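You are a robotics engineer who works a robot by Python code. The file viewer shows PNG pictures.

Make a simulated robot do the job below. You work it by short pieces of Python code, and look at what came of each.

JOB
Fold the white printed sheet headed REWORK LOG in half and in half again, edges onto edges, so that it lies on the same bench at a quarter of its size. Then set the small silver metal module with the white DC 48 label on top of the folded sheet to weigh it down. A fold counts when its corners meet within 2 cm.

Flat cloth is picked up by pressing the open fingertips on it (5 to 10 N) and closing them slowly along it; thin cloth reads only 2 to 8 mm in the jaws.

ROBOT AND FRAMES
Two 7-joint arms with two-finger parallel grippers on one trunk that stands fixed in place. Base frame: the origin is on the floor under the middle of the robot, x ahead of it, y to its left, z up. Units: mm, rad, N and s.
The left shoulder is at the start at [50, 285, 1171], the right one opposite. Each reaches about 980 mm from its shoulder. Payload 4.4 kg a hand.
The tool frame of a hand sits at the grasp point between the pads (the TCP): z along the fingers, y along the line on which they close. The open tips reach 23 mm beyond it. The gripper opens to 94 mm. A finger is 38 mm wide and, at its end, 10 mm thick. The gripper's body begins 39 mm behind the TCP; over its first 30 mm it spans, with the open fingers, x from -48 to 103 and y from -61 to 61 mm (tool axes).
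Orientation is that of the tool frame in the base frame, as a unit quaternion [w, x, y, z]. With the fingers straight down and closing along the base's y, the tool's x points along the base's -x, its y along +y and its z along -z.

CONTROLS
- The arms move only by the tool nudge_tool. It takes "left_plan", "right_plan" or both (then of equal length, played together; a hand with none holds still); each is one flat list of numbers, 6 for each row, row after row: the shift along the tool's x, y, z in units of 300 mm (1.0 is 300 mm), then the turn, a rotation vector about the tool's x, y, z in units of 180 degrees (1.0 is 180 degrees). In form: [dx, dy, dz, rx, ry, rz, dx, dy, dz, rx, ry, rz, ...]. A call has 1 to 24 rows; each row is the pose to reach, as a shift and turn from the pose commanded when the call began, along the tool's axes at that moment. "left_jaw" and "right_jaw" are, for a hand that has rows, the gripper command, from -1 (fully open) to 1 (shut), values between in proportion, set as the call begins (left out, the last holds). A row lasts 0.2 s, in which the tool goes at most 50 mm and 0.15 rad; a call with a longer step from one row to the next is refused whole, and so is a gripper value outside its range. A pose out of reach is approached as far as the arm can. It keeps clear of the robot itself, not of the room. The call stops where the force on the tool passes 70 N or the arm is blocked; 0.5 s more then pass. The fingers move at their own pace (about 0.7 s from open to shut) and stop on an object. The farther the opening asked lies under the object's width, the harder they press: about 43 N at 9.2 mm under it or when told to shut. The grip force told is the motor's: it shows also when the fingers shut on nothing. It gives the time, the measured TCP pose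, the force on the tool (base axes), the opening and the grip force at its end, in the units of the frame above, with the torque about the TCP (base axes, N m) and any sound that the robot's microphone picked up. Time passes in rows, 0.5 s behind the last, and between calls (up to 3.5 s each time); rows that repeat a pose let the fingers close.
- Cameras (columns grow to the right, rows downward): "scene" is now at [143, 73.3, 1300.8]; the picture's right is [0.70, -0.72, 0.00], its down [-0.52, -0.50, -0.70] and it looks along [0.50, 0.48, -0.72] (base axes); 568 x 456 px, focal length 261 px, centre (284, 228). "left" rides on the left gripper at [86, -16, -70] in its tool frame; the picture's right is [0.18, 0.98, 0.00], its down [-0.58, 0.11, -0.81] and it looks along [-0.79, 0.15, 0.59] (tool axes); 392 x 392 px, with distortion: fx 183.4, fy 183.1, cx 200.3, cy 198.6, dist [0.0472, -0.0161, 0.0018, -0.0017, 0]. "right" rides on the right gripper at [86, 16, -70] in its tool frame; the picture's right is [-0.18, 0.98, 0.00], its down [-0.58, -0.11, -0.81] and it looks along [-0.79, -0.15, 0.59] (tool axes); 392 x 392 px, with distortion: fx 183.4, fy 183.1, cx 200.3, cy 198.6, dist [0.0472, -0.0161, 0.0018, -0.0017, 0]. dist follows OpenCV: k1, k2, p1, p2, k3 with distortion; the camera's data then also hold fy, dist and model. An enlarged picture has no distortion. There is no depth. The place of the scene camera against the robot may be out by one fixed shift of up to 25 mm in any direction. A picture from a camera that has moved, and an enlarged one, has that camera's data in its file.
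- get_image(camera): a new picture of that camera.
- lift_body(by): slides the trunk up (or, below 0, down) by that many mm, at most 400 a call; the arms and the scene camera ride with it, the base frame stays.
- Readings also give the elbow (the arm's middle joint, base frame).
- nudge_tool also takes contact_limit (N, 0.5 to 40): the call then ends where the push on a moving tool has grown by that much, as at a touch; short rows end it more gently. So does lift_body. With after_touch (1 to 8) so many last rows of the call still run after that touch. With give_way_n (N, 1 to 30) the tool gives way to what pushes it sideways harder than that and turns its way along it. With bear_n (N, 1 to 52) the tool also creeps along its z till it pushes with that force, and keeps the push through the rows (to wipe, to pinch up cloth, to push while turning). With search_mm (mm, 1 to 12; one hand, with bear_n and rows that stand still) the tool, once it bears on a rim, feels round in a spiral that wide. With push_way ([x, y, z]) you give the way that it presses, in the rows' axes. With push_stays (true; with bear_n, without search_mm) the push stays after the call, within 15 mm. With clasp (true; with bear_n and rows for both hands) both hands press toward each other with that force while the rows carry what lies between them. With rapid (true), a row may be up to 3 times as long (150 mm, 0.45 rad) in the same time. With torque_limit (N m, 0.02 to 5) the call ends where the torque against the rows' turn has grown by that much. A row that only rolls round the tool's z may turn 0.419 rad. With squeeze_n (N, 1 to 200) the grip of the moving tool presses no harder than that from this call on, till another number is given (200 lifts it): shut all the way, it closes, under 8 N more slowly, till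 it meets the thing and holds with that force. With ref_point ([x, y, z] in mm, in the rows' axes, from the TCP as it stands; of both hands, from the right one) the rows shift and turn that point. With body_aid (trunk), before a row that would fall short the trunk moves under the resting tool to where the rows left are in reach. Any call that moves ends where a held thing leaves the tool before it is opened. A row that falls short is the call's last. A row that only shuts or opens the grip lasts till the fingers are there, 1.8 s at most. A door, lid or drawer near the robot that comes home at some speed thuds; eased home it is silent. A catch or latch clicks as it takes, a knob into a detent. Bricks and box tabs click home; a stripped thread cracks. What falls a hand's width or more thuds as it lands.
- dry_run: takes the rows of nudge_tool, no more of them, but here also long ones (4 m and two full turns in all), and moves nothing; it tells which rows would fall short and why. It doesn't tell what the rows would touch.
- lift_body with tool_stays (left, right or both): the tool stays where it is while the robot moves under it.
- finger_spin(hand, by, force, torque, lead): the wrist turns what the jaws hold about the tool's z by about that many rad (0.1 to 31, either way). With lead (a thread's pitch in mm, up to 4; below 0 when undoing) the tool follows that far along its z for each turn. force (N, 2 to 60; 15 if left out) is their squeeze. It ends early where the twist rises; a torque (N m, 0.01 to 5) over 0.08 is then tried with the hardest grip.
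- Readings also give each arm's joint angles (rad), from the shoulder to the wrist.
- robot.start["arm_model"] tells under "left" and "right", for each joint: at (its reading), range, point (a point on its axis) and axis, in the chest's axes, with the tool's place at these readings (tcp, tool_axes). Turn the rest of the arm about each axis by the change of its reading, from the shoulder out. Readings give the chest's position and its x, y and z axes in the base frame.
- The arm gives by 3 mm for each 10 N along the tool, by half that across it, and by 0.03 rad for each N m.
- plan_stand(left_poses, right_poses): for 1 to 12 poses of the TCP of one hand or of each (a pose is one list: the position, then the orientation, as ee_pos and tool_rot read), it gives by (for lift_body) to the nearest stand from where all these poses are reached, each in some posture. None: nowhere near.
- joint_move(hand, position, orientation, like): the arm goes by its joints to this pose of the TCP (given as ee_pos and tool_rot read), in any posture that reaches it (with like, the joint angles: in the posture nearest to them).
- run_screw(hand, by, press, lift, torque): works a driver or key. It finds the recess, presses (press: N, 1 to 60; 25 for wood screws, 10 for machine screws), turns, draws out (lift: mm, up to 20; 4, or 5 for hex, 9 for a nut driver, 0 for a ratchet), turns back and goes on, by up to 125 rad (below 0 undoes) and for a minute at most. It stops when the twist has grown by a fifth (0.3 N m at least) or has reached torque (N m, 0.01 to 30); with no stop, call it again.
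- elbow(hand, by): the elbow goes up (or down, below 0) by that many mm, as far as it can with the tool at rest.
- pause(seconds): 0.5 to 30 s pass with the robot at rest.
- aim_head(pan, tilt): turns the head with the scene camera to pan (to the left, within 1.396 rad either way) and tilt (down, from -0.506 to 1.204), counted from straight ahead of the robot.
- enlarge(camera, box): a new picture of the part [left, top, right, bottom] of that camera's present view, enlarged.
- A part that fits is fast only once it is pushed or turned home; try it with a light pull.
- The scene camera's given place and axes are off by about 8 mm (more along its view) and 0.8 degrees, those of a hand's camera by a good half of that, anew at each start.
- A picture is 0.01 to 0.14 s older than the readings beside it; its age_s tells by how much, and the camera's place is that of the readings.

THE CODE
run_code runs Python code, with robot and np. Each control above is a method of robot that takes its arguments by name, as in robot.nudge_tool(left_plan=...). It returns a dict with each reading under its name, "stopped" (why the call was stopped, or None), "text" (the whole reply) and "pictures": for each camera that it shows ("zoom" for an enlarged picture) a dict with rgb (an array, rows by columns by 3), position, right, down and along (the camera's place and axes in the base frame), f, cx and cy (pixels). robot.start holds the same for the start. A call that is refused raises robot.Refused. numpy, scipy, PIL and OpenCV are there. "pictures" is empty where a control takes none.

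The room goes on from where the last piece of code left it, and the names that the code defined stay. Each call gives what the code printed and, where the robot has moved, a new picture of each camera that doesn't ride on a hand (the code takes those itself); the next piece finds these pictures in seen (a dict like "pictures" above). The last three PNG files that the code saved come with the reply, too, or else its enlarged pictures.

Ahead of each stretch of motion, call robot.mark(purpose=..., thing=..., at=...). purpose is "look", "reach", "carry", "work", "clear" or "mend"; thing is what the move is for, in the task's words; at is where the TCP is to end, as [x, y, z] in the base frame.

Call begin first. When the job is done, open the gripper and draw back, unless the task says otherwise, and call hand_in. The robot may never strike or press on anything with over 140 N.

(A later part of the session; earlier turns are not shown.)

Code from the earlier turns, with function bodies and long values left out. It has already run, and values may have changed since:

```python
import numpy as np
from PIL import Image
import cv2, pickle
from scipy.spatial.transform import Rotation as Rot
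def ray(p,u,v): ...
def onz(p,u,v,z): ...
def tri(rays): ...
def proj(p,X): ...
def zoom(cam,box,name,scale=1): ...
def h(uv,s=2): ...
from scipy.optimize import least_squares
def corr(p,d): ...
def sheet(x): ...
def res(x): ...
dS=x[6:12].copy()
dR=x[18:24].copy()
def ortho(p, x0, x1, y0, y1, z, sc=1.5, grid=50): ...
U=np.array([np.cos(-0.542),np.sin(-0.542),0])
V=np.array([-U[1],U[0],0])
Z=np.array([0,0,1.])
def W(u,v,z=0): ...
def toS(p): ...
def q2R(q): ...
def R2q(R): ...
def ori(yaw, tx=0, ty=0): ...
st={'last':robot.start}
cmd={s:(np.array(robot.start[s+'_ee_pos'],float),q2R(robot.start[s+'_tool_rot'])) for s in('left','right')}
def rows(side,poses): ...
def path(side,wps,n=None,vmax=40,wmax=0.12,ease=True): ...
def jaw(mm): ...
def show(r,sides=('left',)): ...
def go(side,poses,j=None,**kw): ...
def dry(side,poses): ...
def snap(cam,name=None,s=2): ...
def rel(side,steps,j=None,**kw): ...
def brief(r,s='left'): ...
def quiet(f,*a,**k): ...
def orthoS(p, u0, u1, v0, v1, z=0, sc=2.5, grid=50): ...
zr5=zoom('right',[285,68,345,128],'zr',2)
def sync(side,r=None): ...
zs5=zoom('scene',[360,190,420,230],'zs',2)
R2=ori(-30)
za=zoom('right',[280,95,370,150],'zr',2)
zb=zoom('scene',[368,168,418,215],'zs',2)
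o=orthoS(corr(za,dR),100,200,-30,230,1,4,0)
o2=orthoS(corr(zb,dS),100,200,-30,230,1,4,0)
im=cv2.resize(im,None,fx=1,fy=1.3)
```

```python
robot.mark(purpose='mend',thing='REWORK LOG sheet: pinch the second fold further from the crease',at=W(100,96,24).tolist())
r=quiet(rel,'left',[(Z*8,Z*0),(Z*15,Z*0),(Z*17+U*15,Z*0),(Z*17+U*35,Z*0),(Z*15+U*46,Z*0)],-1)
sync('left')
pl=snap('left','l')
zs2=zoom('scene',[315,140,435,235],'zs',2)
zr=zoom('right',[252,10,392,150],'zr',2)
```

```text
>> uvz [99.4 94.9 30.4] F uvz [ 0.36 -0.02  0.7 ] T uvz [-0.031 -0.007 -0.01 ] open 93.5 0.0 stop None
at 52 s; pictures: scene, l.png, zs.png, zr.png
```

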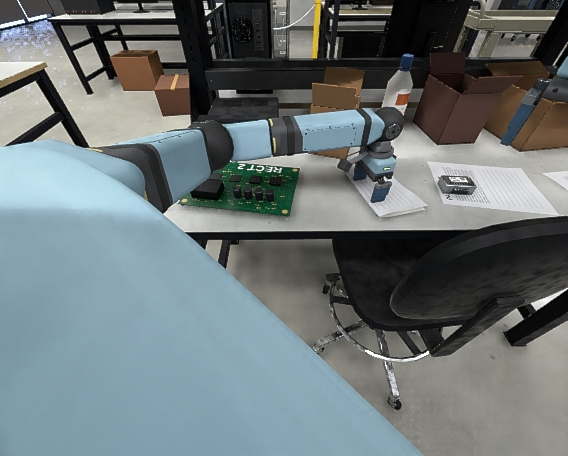

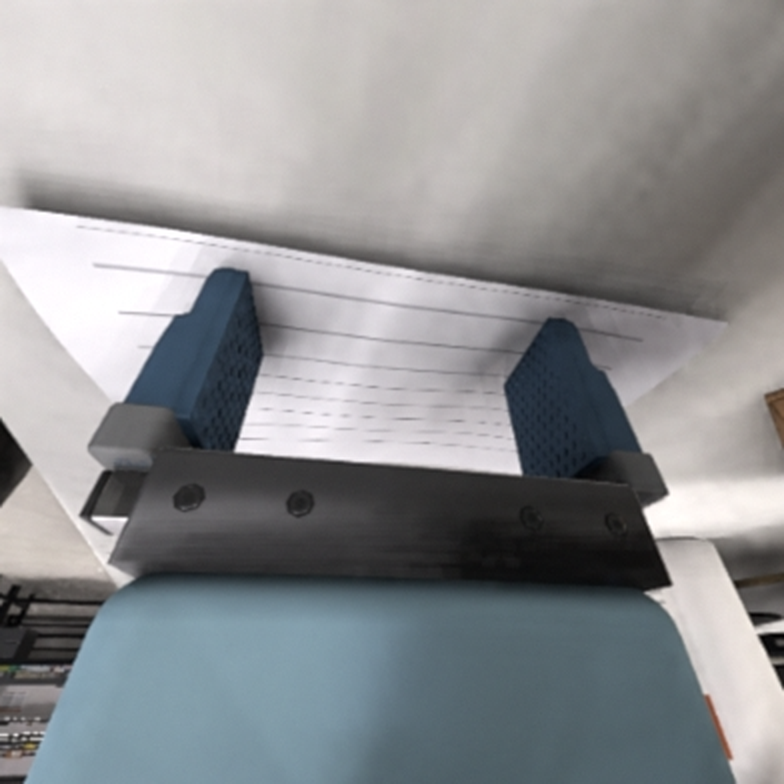

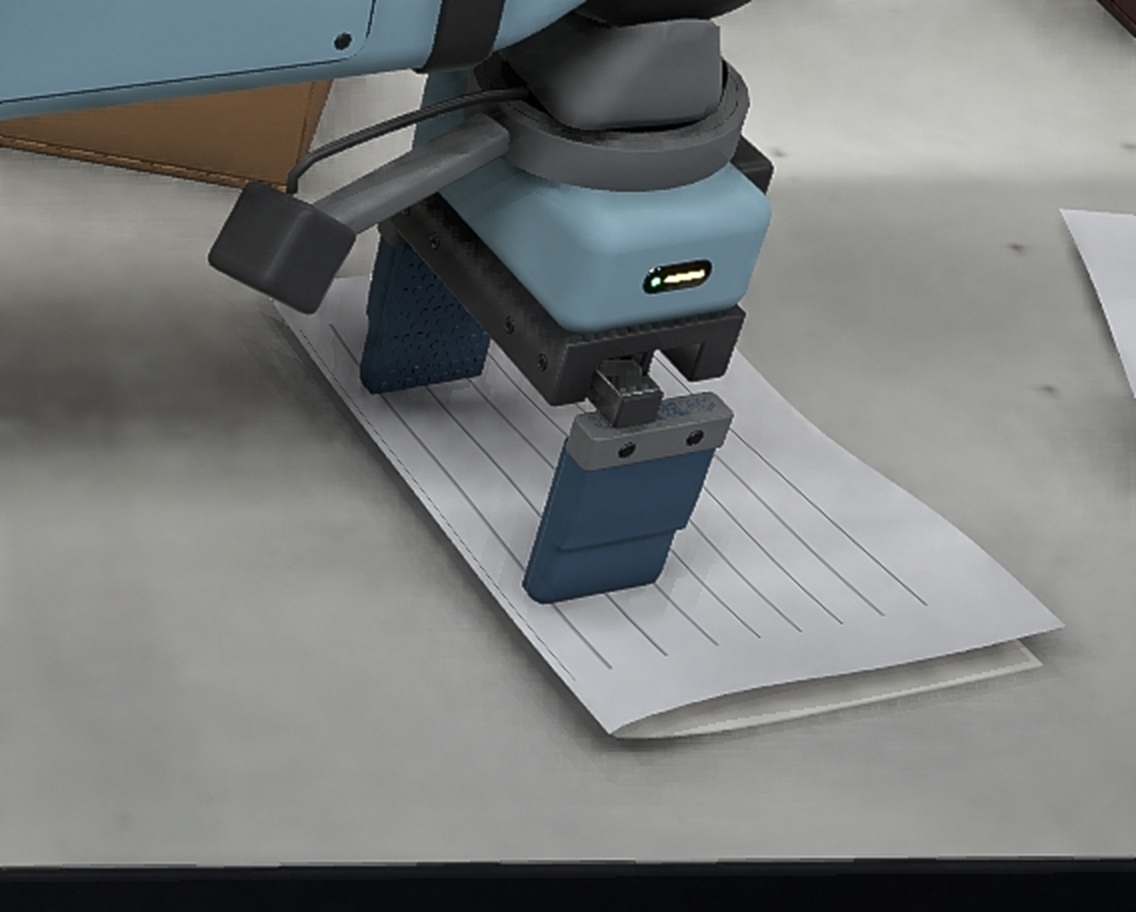

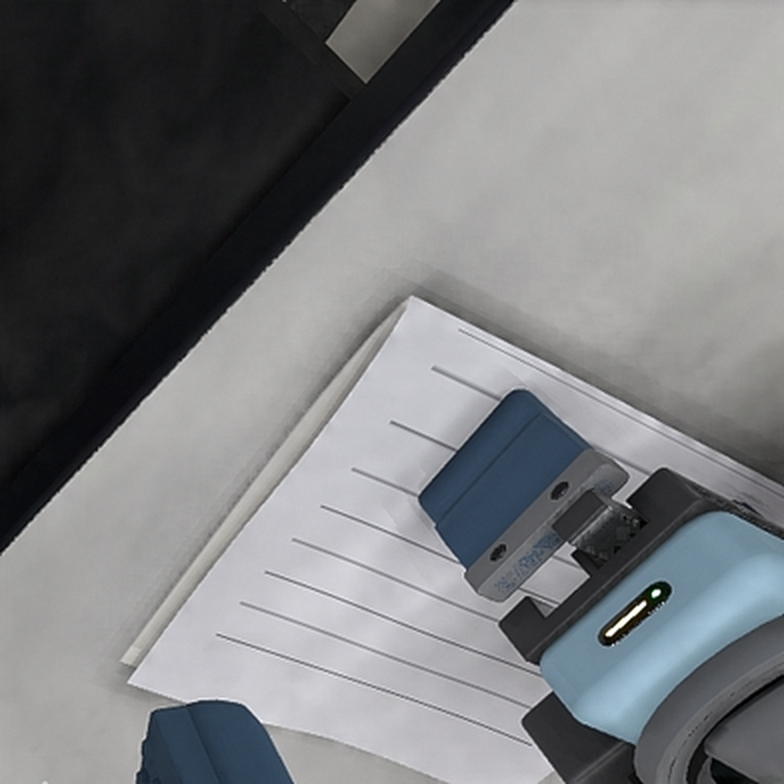

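```python
p0=toS(cmd['left'][0]);R2=cmd['left'][1];R2=ori(-30)
r=quiet(go,'left',[(W(p0[0]-.3,p0[1],27),R2),(W(p0[0]-.5,p0[1],25),R2)]+[(W(p0[0]-.5,p0[1],25),R2)]*2,bear_n=6)
r=quiet(rel,'left',[(Z*0,Z*0)]*4,jaw(84),bear_n=6,squeeze_n=7.5)
pl=snap('left','l')
zs2=zoom('scene',[325,140,445,235],'zs',2)
zr=zoom('right',[252,30,392,170],'zr',2)
```

```text
>> uvz [100.9  94.1  23.1] F uvz [-0.7   0.08  7.96] T uvz [-0.098 -0.07   0.02 ] open 93.5 0.0 stop None
>> uvz [100.8  94.1  23.1] F uvz [-0.52  0.39  5.86] T uvz [-0.063 -0.05  -0.02 ] open 83.6 1.2 stop None
at 55 s; pictures: scene, l.png, zs.png, zr.png
```

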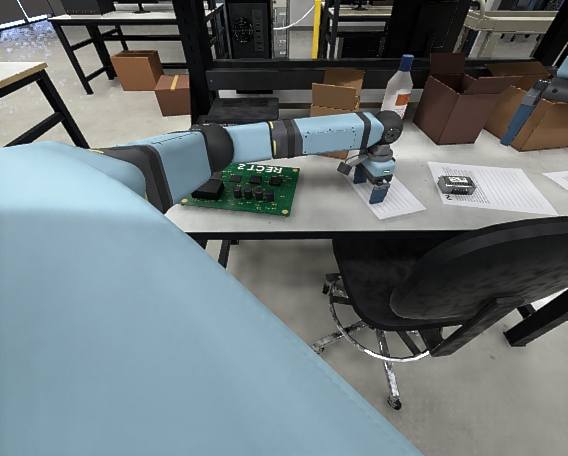

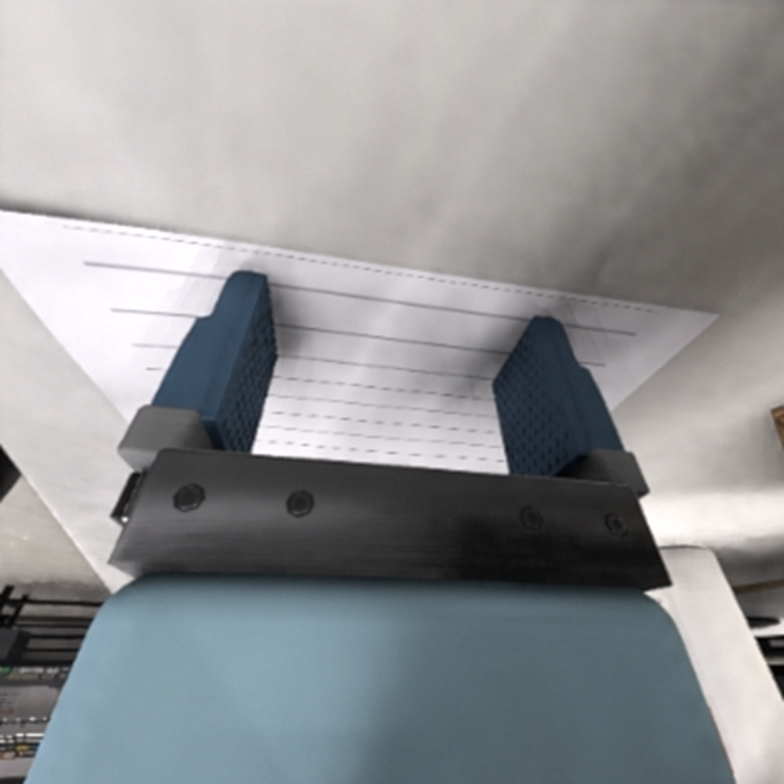

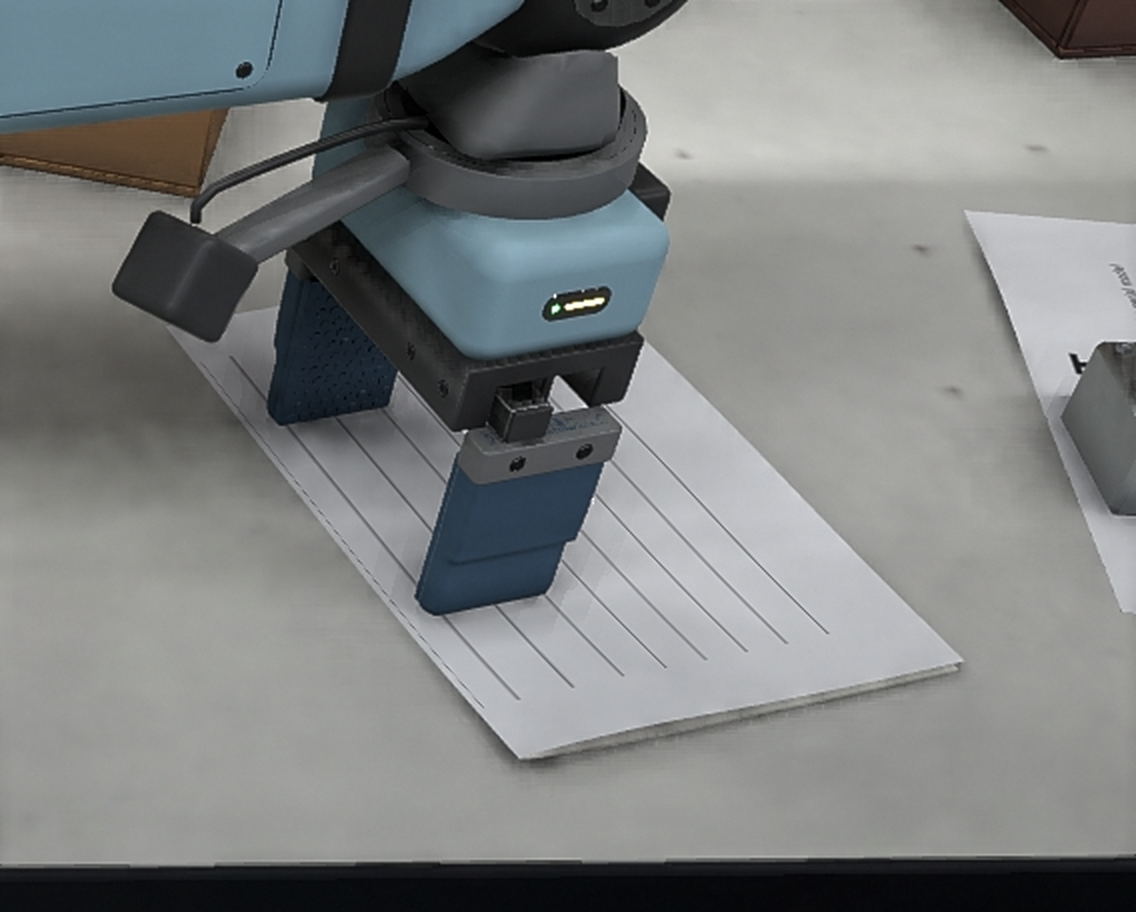

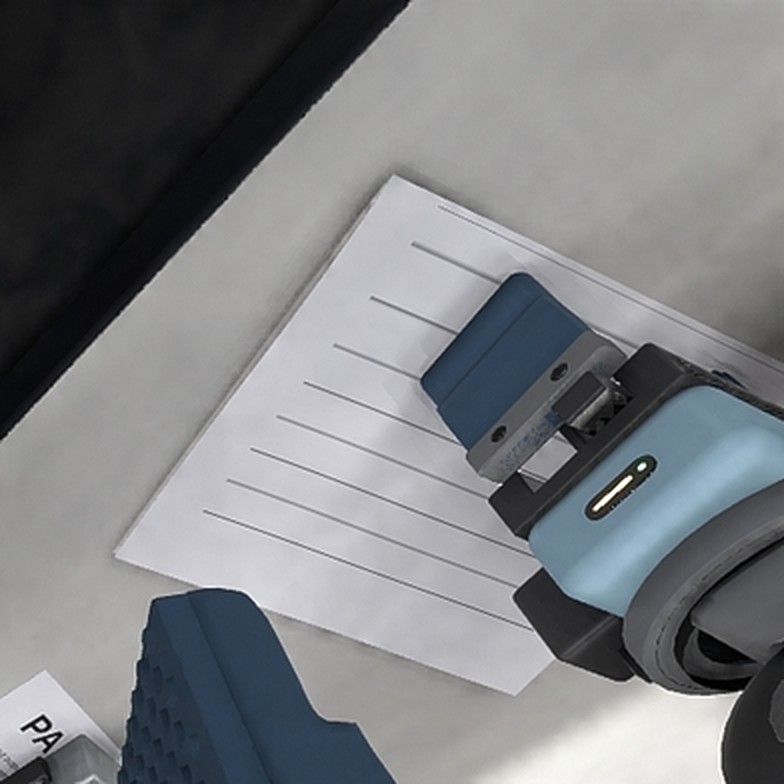

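```python
from scipy.ndimage import gaussian_filter, map_coordinates
def edge_profile(p,v0,v1,u0=160,u1=190,sc=12):
    o=orthoS(p,u0,u1,v0,v1,1,sc,0).astype(float)
    g=gaussian_filter(o[...,2]*1.0+ (o[...,2]-o[...,1])*2,(3,3))
    d=-np.gradient(g,axis=1);k=d.argmax(1);out=[]
    for i,kk in enumerate(k):
        a=max(kk-10,0);w=np.clip(d[i,a:kk+11]-0.3*d[i,kk],0,None);out.append(u0+((w*np.arange(a,a+len(w))).sum()/w.sum()+.5)/sc)
    return v1-(np.arange(len(k))+.5)/sc,np.array(out)
def CR(t,N):
    B=np.zeros((len(t),N+3));s=np.clip(t*N,0,N-1e-9);i=s.astype(int);f=s-i
    w=[(-f**3+2*f**2-f)/2,(3*f**3-5*f**2+2)/2,(-3*f**3+4*f**2+f)/2,(f**3-f**2)/2]
    for j in range(4): B[np.arange(len(t)),i+j]+=w[j]
    M=np.zeros((N+3,N+1));M[1:-1]=np.eye(N+1);M[0,0]=2;M[0,1]=-1;M[-1,-1]=2;M[-1,-2]=-1
    return B@M
try:
    import matplotlib;matplotlib.use('Agg');import matplotlib.pyplot as plt;HP=True
except Exception as e: HP=False;print(e)
res_={}
for name,p,v0,v1 in(('right',corr(za,dR),-4,212),('scene',corr(zb,dS),-2,160)):
    vv,uu=edge_profile(p,v0,v1)
    # back onto the vertical plane through the edge
    o=p['position'];oS=toS(o);ue=171.5-(vv-95)*0.006
    t=(ue-oS[0])/(uu-oS[0]);v_=oS[1]+t*(vv-oS[1]);z_=oS[2]+t*(1-oS[2])
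    res_[name]=(v_,z_)
    print(name,[ (round(a),round(b,1)) for a,b in zip(v_[::110],z_[::110])])
    for N in (4,5,6,7,8,9):
        B=CR((v_+9)/217,N);c=np.linalg.lstsq(B,z_,rcond=None)[0];print(N,np.std(B@c-z_).round(3),c.round(1))
im=np.full((700,1100,3),255,np.uint8)
for (k,(v_,z_)),col in zip(res_.items(),((255,0,0),(0,0,255))):
    for a,b in zip(v_,z_): cv2.circle(im,(int((a+10)*5),int(550-b*60)),1,col,-1)
for i in range(7): cv2.line(im,(int((1+i*217/6)*5),0),(int((1+i*217/6)*5),700),(0,160,0),1)
Image.fromarray(im).save('o.png')
```

```text
No module named 'matplotlib'
right [(205, np.float64(6.5)), (197, np.float64(5.9)), (189, np.float64(5.1)), (180, np.float64(4.5)), (173, np.float64(3.5)), (164, np.float64(2.7)), (156, np.float64(1.9)), (148, np.float64(0.7)), (140, np.float64(-0.2)), (131, np.float64(-0.9)), (123, np.float64(-1.4)), (113, np.float64(-0.8)), (103, np.float64(-0.4)), (94, np.float64(0.1)), (84, np.float64(0.2)), (75, np.float64(0.8)), (64, np.float64(2.6)), (54, np.float64(4.0)), (44, np.float64(5.0)), (34, np.float64(5.8)), (25, np.float64(6.1)), (16, np.float64(6.5)), (7, np.float64(6.3)), (-2, np.float64(6.1))]
4 0.409 [ 6.6  4.9 -1.   1.4  7.5]
5 0.282 [ 6.1  5.9  0.8 -1.1  2.7  7.2]
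6 0.29 [ 5.9  6.3  2.5 -0.7 -0.5  3.7  6.9]
7 0.281 [ 6.   6.3  4.   0.1 -1.   0.4  4.3  6.8]
8 0.244 [ 6.   6.3  5.   1.2 -0.5 -1.1  1.5  4.6  6.9]
9 0.24 [ 6.   6.3  5.5  2.5 -0.1 -0.8 -0.7  2.3  4.8  6.9]
scene [(156, np.float64(4.2)), (148, np.float64(3.4)), (140, np.float64(2.7)), (131, np.float64(2.0)), (123, np.float64(1.6)), (114, np.float64(1.2)), (105, np.float64(1.3)), (95, np.float64(1.6)), (85, np.float64(2.4)), (75, np.float64(3.4)), (65, np.float64(4.6)), (54, np.float64(5.5)), (45, np.float64(6.3)), (35, np.float64(6.6)), (26, np.float64(6.7)), (17, np.float64(6.6)), (8, np.float64(6.4)), (0, np.float64(6.0))]
4 0.109 [ 6.   6.3  1.3  4.1 13.9]
5 0.177 [ 5.6  6.8  3.1  1.3  6.  16.7]
6 0.084 [ 5.6  6.8  4.7  1.3  2.4  7.4 22.2]
7 0.063 [5.6 6.7 5.7 2.4 1.2 3.3 6.5 9.6]
8 0.047 [ 5.6  6.7  6.2  3.7  1.3  1.7  4.1  6.7 40.6]
9 0.041 [5.6 6.6 6.5 4.7 2.1 1.2 2.4 4.5 5.4 0. ]
at 55 s; pictures: o.png
```

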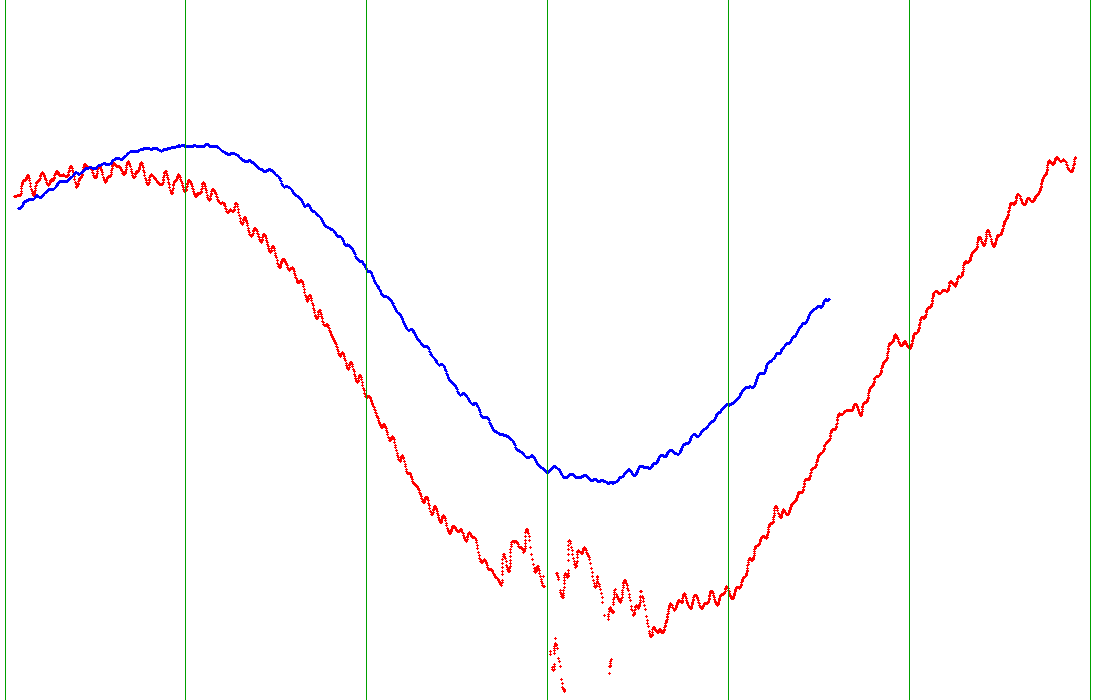

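```python
from scipy.ndimage import gaussian_filter1d
from scipy.interpolate import CubicSpline
v_,z_=res_['scene'];o_=np.argsort(v_);g=np.arange(0,156,0.1);zz=np.interp(g,v_[o_],z_[o_])
im=np.full((900,1100,3),255,np.uint8)
for sg,col in((20,(255,0,0)),(45,(0,0,255))):
    d1=gaussian_filter1d(zz,sg,order=1,mode='nearest')*10
    for a,b in zip(g,d1): cv2.circle(im,(int((a+10)*6),int(250-b*1600)),1,col,-1)
r_=zz-np.polyval(np.polyfit(g,zz,7),g)
for a,b in zip(g,gaussian_filter1d(r_,5)): cv2.circle(im,(int((a+10)*6),int(700-b*2000)),1,(0,0,0),-1)
for v in range(0,170,10): cv2.line(im,((v+10)*6,0),((v+10)*6,900),(200,200,200),1);cv2.putText(im,str(v),((v+10)*6,12),0,.4,(0,0,0),1)
Image.fromarray(im).save('o.png')
for N in (5,6,7,8,9,10):
    out=[]
    for off in (-12,-9,-6):
        t=(g-off)/217
        B=CR(t,N);c=np.linalg.lstsq(B,zz,rcond=None)[0];e1=np.std(B@c-zz)
        B=CubicSpline(np.linspace(0,1,N+1),np.eye(N+1),bc_type='natural')(t);c=np.linalg.lstsq(B,zz,rcond=None)[0];out.append((round(e1,3),round(np.std(B@c-zz),3)))
    print(N,[(float(a),float(b)) for a,b in out])
```

```text
5 [(0.188, 0.081), (0.183, 0.078), (0.162, 0.071)]
6 [(0.084, 0.043), (0.087, 0.044), (0.09, 0.046)]
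7 [(0.062, 0.038), (0.065, 0.039), (0.067, 0.039)]
8 [(0.05, 0.036), (0.048, 0.036), (0.048, 0.036)]
9 [(0.04, 0.036), (0.042, 0.036), (0.044, 0.036)]
10 [(0.038, 0.036), (0.037, 0.036), (0.037, 0.036)]
at 55 s; pictures: o.png
```

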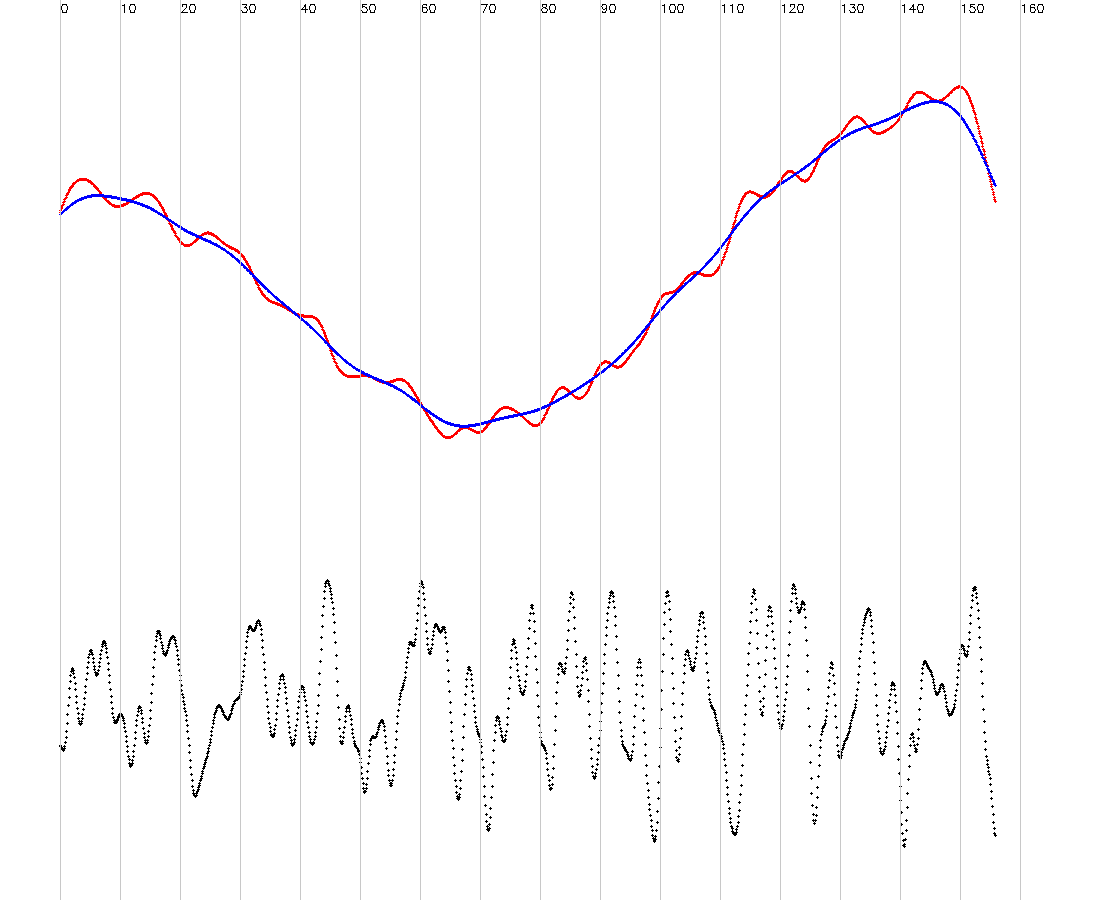

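```python
Image.fromarray(zs5['rgb'][200:330,70:250]).resize((1080,780),Image.BICUBIC).save('a.png')
Image.fromarray(zr5['rgb'][80:240,80:240]).resize((960,960),Image.BICUBIC).save('b.png')
zc_=zoom('scene',[365,195,430,225],'c',2)
```

```text
at 55 s; pictures: a.png, b.png, c.png
```

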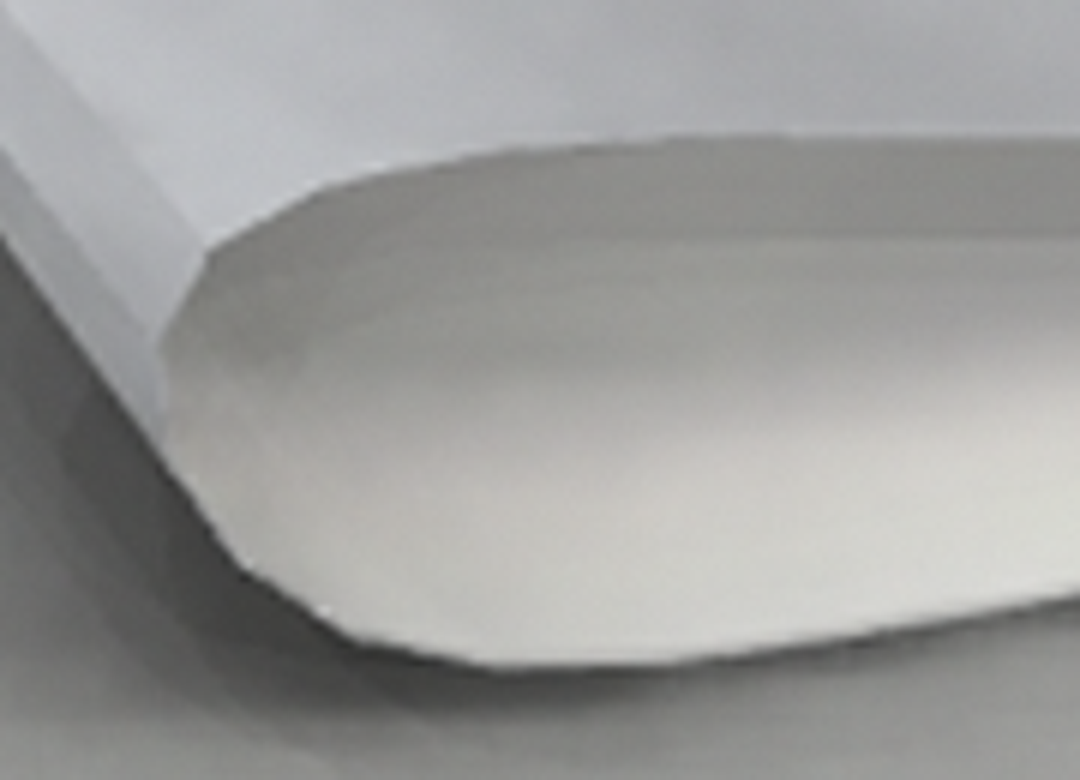

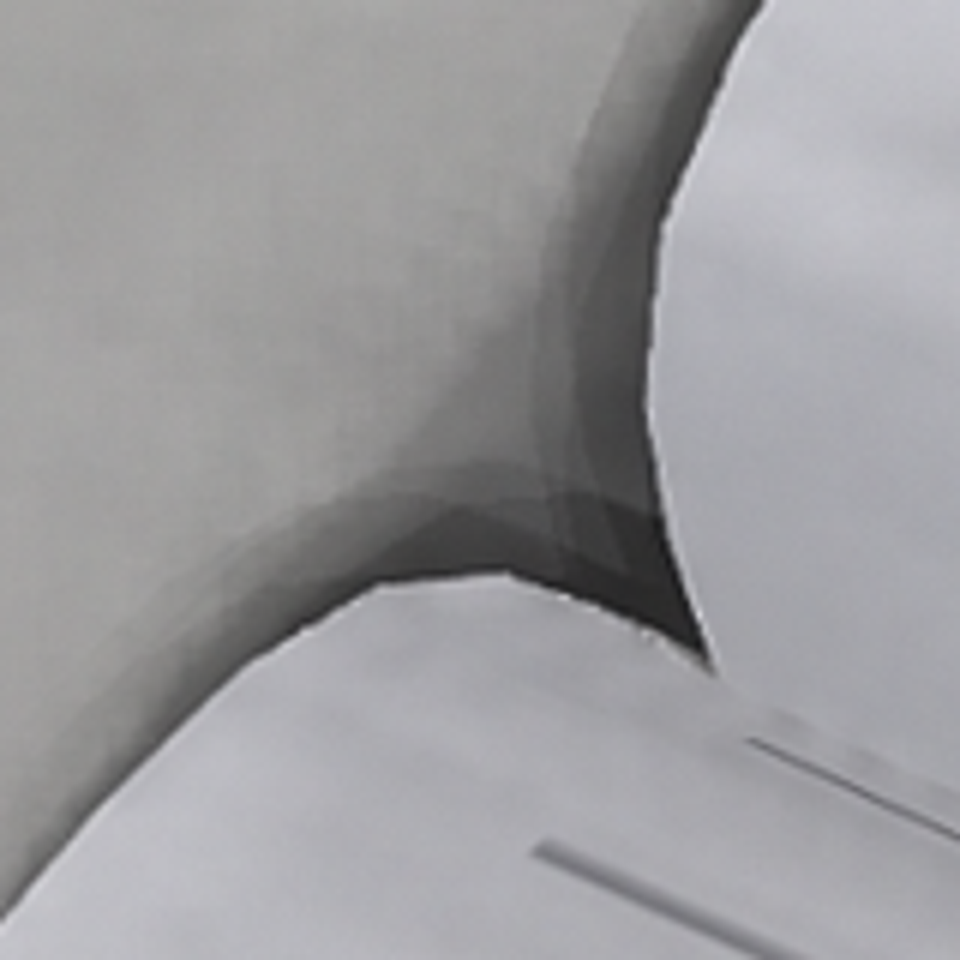

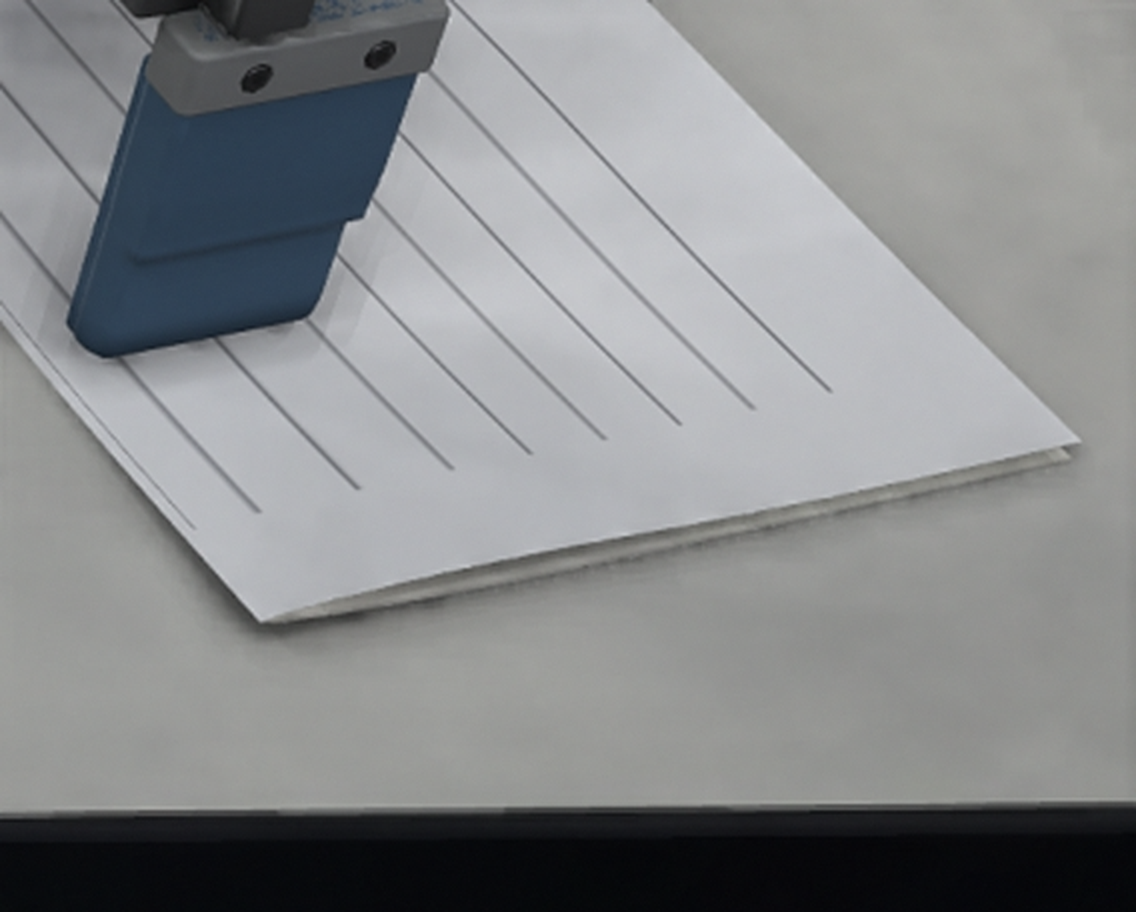

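```python
zw=zoom('scene',[380,200,568,340],'a',2)
zc=zoom('right',[110,0,290,200],'b',2)
for nm in 'ab':
    im=np.array(Image.open(nm+'.png')).astype(float);Image.fromarray(np.clip(255*(im/255)**0.5*1.2,0,255).astype('u1')).save(nm+'.png')
r=st['last'];show(r,('left','right'))
```

```text
left t 54.8 stop None pos [702.9, 318.6, 864.6] uvz [100.8  94.1  23.1] F [-0.6, 0.6, 4.9] T [-0.08, -0.01, -0.02] open 83.6 1.2 elbow [360.4, 530.2, 1030.2] q [1.133, 0.667, -1.19, 1.337, 1.218, -1.581, 0.084] chest [-0.5, 0.0, 1166.2]
right t 54.8 stop None pos [563.2, 37.1, 1150.2] uvz [ 126.3 -219.1  308.7] F [0.6, 0.0, -0.3] T [0.0, -0.01, -0.05] open 93.9 0.0 elbow [465.6, -329.3, 1190.0] q [1.613, 0.157, -1.267, 1.513, -1.546, 1.881, -1.773] chest [-0.5, 0.0, 1166.2]
at 55 s; pictures: a.png, b.png
```

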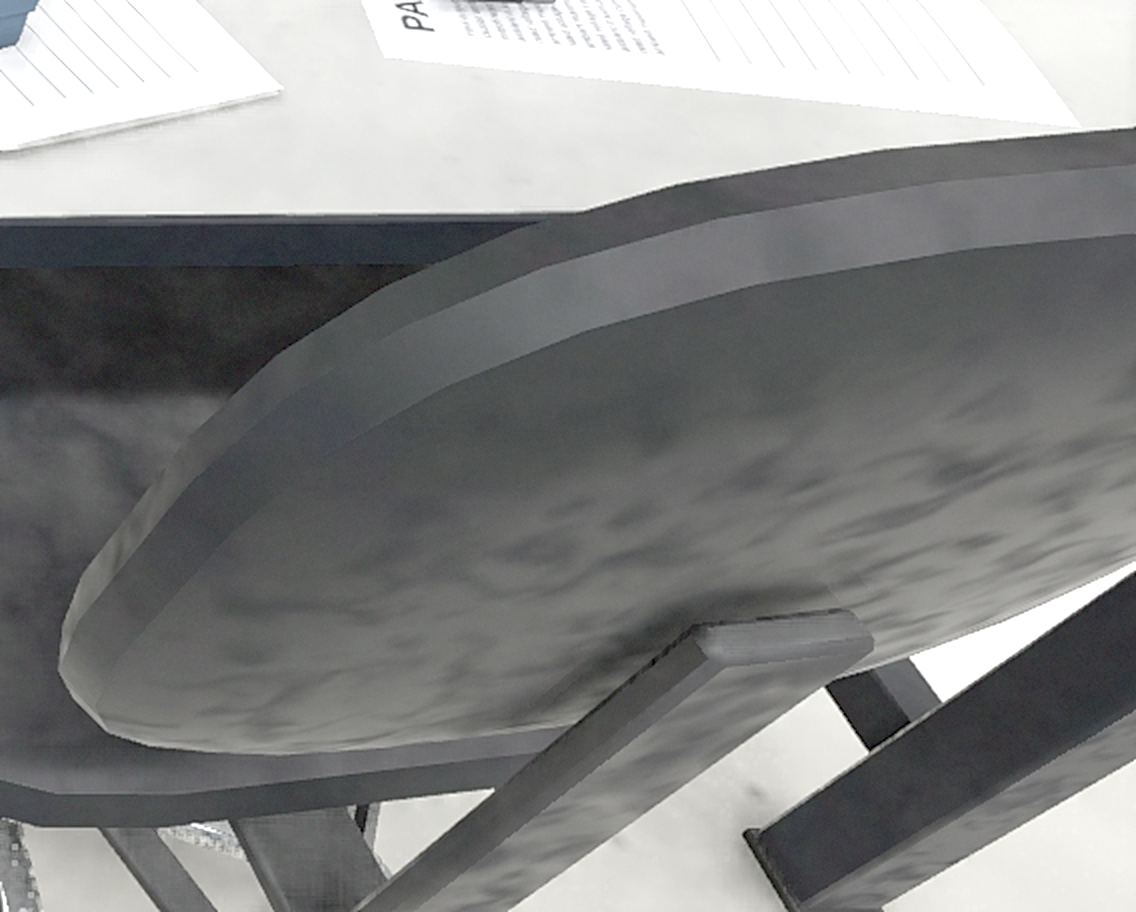

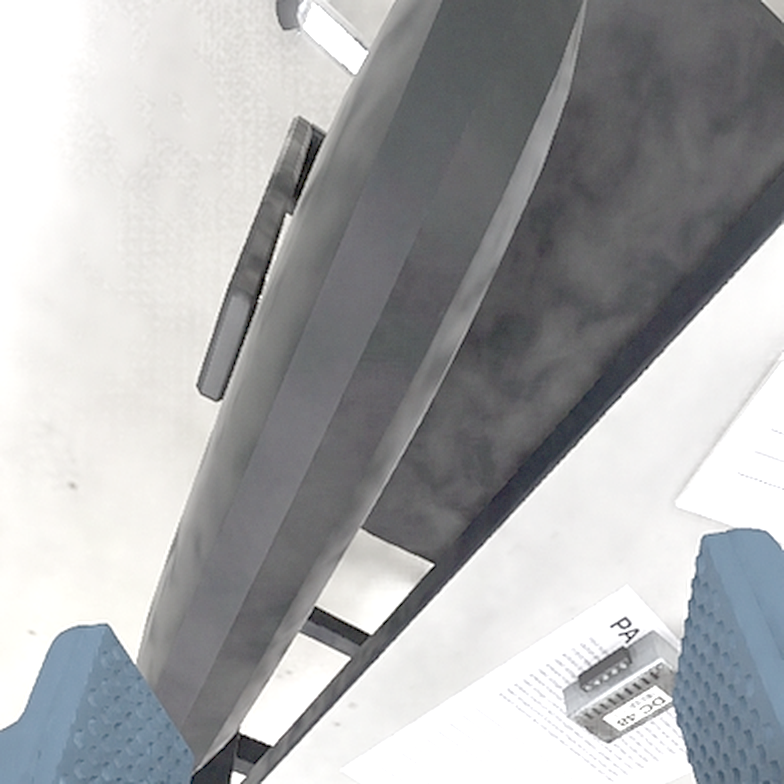

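```python
cw=corr(zw,dS);cc=corr(zc,dR)
seamR=np.array([(600,-190),(505,30),(420,220),(330,410),(250,580),(195,700),(150,800)],float)
CH=[]
for uv in [(75,640),(190,490),(290,400),(400,330),(540,268),(720,218),(940,183),(1130,165)]:
    best=None
    for z in np.arange(700,1100,1.):
        X=onz(cw,*h(uv),z);q=proj(cc,X)*2+.5
        d=q[0]-np.interp(q[1],seamR[:,1],seamR[:,0]) if q[1]>-190 else q[0]-(600+(-190-q[1])*0.43)
        if best is None or abs(d)<best[0]: best=(abs(d),X,q)
    CH.append(best[1]);print(uv,best[1].round(),'uvz',toS(best[1]).round(),best[2].round(),round(best[0],1))
CH=np.array(CH)
print('post top',[tri([ray(cw,*h(a)),ray(cc,*h(b))]) for a,b in(((708,640),(238,297)),((858,630),(212,395)))])
AM=robot.start['arm_model']
def fk(side,q,chest=(0,0,1167.)):
    m=AM[side];Rr=np.eye(3);t=np.zeros(3);pts=[]
    for i in range(7):
        p=np.array(m['point'][i]);a=np.array(m['axis'][i]);pts.append(Rr@p+t)
        Ri=Rot.from_rotvec(a/np.linalg.norm(a)*(q[i]-m['at'][i])).as_matrix()
        t=t+Rr@(p-Ri@p);Rr=Rr@Ri
    return np.array(pts)+chest,Rr@np.array(m['tcp'])+t+chest,Rr@np.array(m['tool_axes']).T
for s in('left','right'):
    pts,tcp,Rr=fk(s,r[s+'_joint angles']);print(s,pts.round(),tcp.round(1),r[s+'_ee_pos'])
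```

```text
(75, 640) [532. 110. 730.] uvz [  62. -173. -112.] [543. -57.] 0.2
(190, 490) [506. 101. 870.] uvz [  44. -194.   28.] [ 568. -115.] 0.3
(290, 400) [503.  91. 929.] uvz [  47. -204.   88.] [ 561. -102.] 1.0
(400, 330) [511.  79. 964.] uvz [  60. -210.  122.] [526. -19.] 0.4
(540, 268) [528.  61. 990.] uvz [  84. -217.  148.] [465. 119.] 0.5
(720, 218) [ 556.   35. 1006.] uvz [ 122. -225.  164.] [381. 303.] 0.4
(940, 183) [ 599.   -0. 1013.] uvz [ 176. -233.  172.] [296. 485.] 1.2
(1130, 165) [ 638.  -33. 1014.] uvz [ 227. -241.  172.] [239. 603.] 0.8
post top [(array([608.39370878, -45.06892745, 825.90536587]), [1.7, 1.7]), (array([652.68655833, -78.85260631, 820.14560002]), [0.5, 0.5])]
left [[  50.  209. 1167.]
 [  50.  285. 1167.]
 [ 140.  363. 1125.]
 [ 362.  530. 1029.]
 [ 479.  473. 1024.]
 [ 703.  319. 1027.]
 [ 703.  319.  972.]] [703.2 318.8 865.4] [702.9, 318.6, 864.6]
right [[  50. -209. 1167.]
 [  50. -285. 1167.]
 [ 174. -305. 1172.]
 [ 467. -332. 1191.]
 [ 511. -217. 1230.]
 [ 564.   37. 1314.]
 [ 564.   37. 1259.]] [ 564.1   37.  1152. ] [563.2, 37.1, 1150.2]
at 55 s; pictures: none, as the robot has not moved
```

```python
def ik(side,p,R,q0,chest,elbow_pull=None):
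    lo,hi=np.array(AM[side]['range']).T
    def f(q):
        pts,t,Rr=fk(side,q,chest)
        e=[*(t-p),*(Rot.from_matrix(Rr)*R.inv()).as_rotvec()*200]
        e+=list(0.01*(pts[3]-elbow_pull)) if elbow_pull is not None else list(0.5*(q-q0))
        return e
    return least_squares(f,np.clip(q0,lo+1e-3,hi-1e-3),bounds=(lo,hi)).x
CHd=np.array([CH[i]+(CH[i+1]-CH[i])*t for i in range(len(CH)-1) for t in np.linspace(0,1,8)])
def chair_gap(side,q,chest):
    pts,t,_=fk(side,q,chest);S=np.vstack([np.linspace(pts[1],pts[3],20),np.linspace(pts[3],pts[5],30),np.linspace(pts[5],t,10)])
    return np.min(np.linalg.norm(S[:,None]-CHd[None],axis=2))
ch=np.array(st['last']['chest position'])
Rr_=ori(-50,-40);print(Rr_.apply([0,0,1])@np.array([U,V,Z]).T)
wpsR=[(W(30,-120,270),ori(-22,-15)),(W(-25,-45,140),ori(-45,-35)),(W(-18,-8,60),Rr_),(W(-17,-3,24),Rr_)]
q=np.array(st['last']['right_joint angles'])
for p,R in path('right',wpsR,n=12):
    q=ik('right',p,R,q,ch);pts,t,_=fk('right',q,ch)
    print(toS(p).round(),np.linalg.norm(t-p).round(1),'elbow',toS(pts[3]).round(),'wrist',toS(pts[5]).round(),'gap',chair_gap('right',q,ch).round(),q.round(2))
for pull in ([800,-600,1100],[400,-100,700],[300,-200,1600]):
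    q2=ik('right',p,R,q,ch,np.array(pull));print(pull,toS(fk('right',q2,ch)[0][3]).round(),chair_gap('right',q2,ch).round())
dry('right',path('right',wpsR))
```

```text
[ 0.20869496  0.60796573 -0.76604444]
[ 110. -205.  308.] 0.0 elbow [ 228. -573.  346.] wrist [ 112. -210.  470.] gap 146.0 [ 1.61  0.13 -1.26  1.51 -1.56  1.85 -1.7 ]
[  84. -179.  302.] 0.0 elbow [ 218. -552.  340.] wrist [  88. -194.  463.] gap 150.0 [ 1.59  0.07 -1.26  1.5  -1.59  1.79 -1.58]
[  57. -151.  289.] 0.0 elbow [ 206. -532.  329.] wrist [  63. -178.  449.] gap 157.0 [ 1.57  0.01 -1.26  1.48 -1.64  1.71 -1.44]
[  34. -125.  274.] 0.0 elbow [ 195. -516.  317.] wrist [  41. -164.  431.] gap 163.0 [ 1.54 -0.03 -1.28  1.47 -1.7   1.63 -1.3 ]
[  17. -103.  253.] 0.0 elbow [ 186. -504.  303.] wrist [  19. -155.  407.] gap 169.0 [ 1.51 -0.07 -1.3   1.48 -1.8   1.54 -1.17]
[  1. -83. 223.] 0.0 elbow [ 177. -495.  284.] wrist [  -3. -148.  371.] gap 173.0 [ 1.46 -0.1  -1.34  1.49 -1.93  1.45 -1.04]
[-12. -65. 187.] 0.0 elbow [ 166. -488.  260.] wrist [ -23. -142.  329.] gap 163.0 [ 1.41 -0.12 -1.39  1.49 -2.07  1.36 -0.9 ]
[-23. -49. 149.] 0.0 elbow [ 155. -482.  235.] wrist [ -43. -136.  284.] gap 137.0 [ 1.35 -0.15 -1.45  1.48 -2.23  1.29 -0.75]
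[-26. -31. 112.] 0.0 elbow [ 140. -474.  215.] wrist [ -52. -124.  242.] gap 111.0 [ 1.29 -0.18 -1.49  1.42 -2.35  1.22 -0.68]
[-19. -11.  71.] 0.0 elbow [ 125. -468.  195.] wrist [ -51. -109.  197.] gap 87.0 [ 1.24 -0.22 -1.54  1.33 -2.44  1.14 -0.63]
[-17.  -4.  39.] 0.0 elbow [ 116. -466.  180.] wrist [ -51. -103.  164.] gap 73.0 [ 1.2  -0.23 -1.57  1.27 -2.49  1.09 -0.62]
[-17.  -3.  24.] 0.0 elbow [ 112. -466.  173.] wrist [ -51. -101.  148.] gap 67.0 [ 1.19 -0.24 -1.58  1.25 -2.5   1.07 -0.62]
[800, -600, 1100] [ 123. -452.  232.] 75.0
[400, -100, 700] [  31. -484.   62.] 81.0
[300, -200, 1600] [  84. -411.  363.] 114.0
every row is in reach
at 55 s; pictures: scene
```

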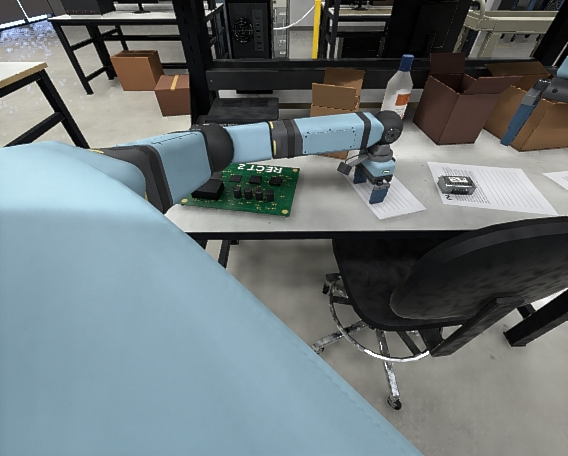

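```python
yaw2=-52
def axes(yaw): a=np.radians(yaw);return np.array([np.cos(a),np.sin(a),0]),np.array([-np.sin(a),np.cos(a),0])
U2,V2=axes(yaw2)
Rr_=ori(yaw2,-40)
Lt=W(-15,118,23.1);Ct=W(-15,118,0)-104.6*V2
RT=Ct-8*V2+23.6*Z
sync('right')
wpsR=[(W(15,-115,270),ori(-22,-15)),(RT-35*V2+115*Z,ori(-46,-35)),(RT-8*V2+42*Z,Rr_)]
ppR=path('right',wpsR,n=20)
q=np.array(st['last']['right_joint angles'])
for p,R in ppR[3::4]+[(RT,Rr_)]:
    q=ik('right',p,R,q,ch);pts,t,_=fk('right',q,ch)
    print(toS(p).round(),'elbow',toS(pts[3]).round(),'gap',chair_gap('right',q,ch).round())
pL0,RL0=cmd['left']
ppL=path('left',[(Lt,Rot.from_euler('z',-22,degrees=True)*RL0)],n=14);ppL+= [ppL[-1]]*6
print(robot.dry_run(left_plan=rows('left',ppL),right_plan=rows('right',ppR))['text'])
```

```text
[  68. -167.  297.] elbow [ 212. -542.  335.] gap 154.0
[  10. -110.  267.] elbow [ 183. -501.  312.] gap 176.0
[-39. -55. 209.] elbow [ 149. -466.  277.] gap 181.0
[-69. -18. 132.] elbow [ 117. -447.  229.] gap 136.0
[-58.   5.  66.] elbow [  97. -443.  196.] gap 105.0
[-55.  13.  24.] elbow [  85. -442.  178.] gap 90.0
every row is in reach
at 55 s; pictures: scene
```

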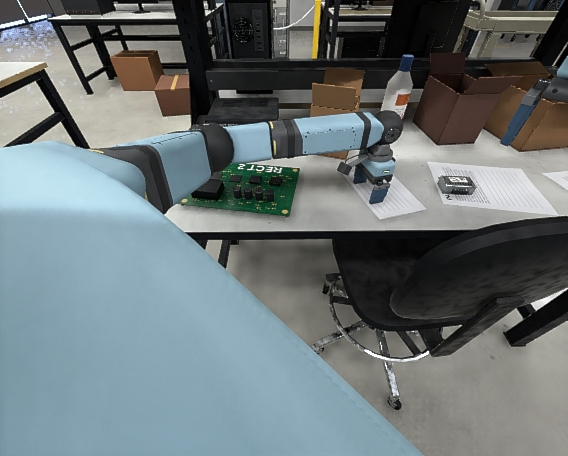

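```python
robot.mark(purpose='mend',thing='REWORK LOG sheet: slide it to where the right hand can hold its near end',at=Lt.tolist())
r=robot.nudge_tool(left_plan=rows('left',ppL),right_plan=rows('right',ppR),right_jaw=1);st['last']=r
show(r,('left','right'));sync('left');cmd['right']=ppR[-1]
print('chair gap',chair_gap('right',r['right_joint angles'],np.array(r['chest position'])))
pl=snap('left','l');pr=snap('right','r')
zs2=zoom('scene',[280,140,430,255],'zs',2)
```

```text
left t 59.3 stop None pos [615.8, 398.8, 864.1] uvz [-15.2 117.9  22.6] F [0.9, 0.0, 6.4] T [-0.13, -0.04, 0.05] open 83.6 0.1 elbow [280.9, 615.7, 1045.4] q [1.063, 0.949, -1.197, 1.62, 1.283, -1.536, -0.283] chest [-0.6, -0.3, 1163.9]
right t 59.3 stop None pos [521.5, 325.3, 908.4] uvz [-58.    6.3  66.9] F [-0.6, 0.3, 0.1] T [-0.01, -0.03, 0.01] open 0.0 33.8 elbow [437.3, -137.6, 1090.6] q [1.384, -0.316, -1.721, 1.265, -2.34, 1.066, -0.424] chest [-0.6, -0.3, 1163.9]
chair gap 112.30402072956453
at 59 s; pictures: scene, l.png, r.png, zs.png
```

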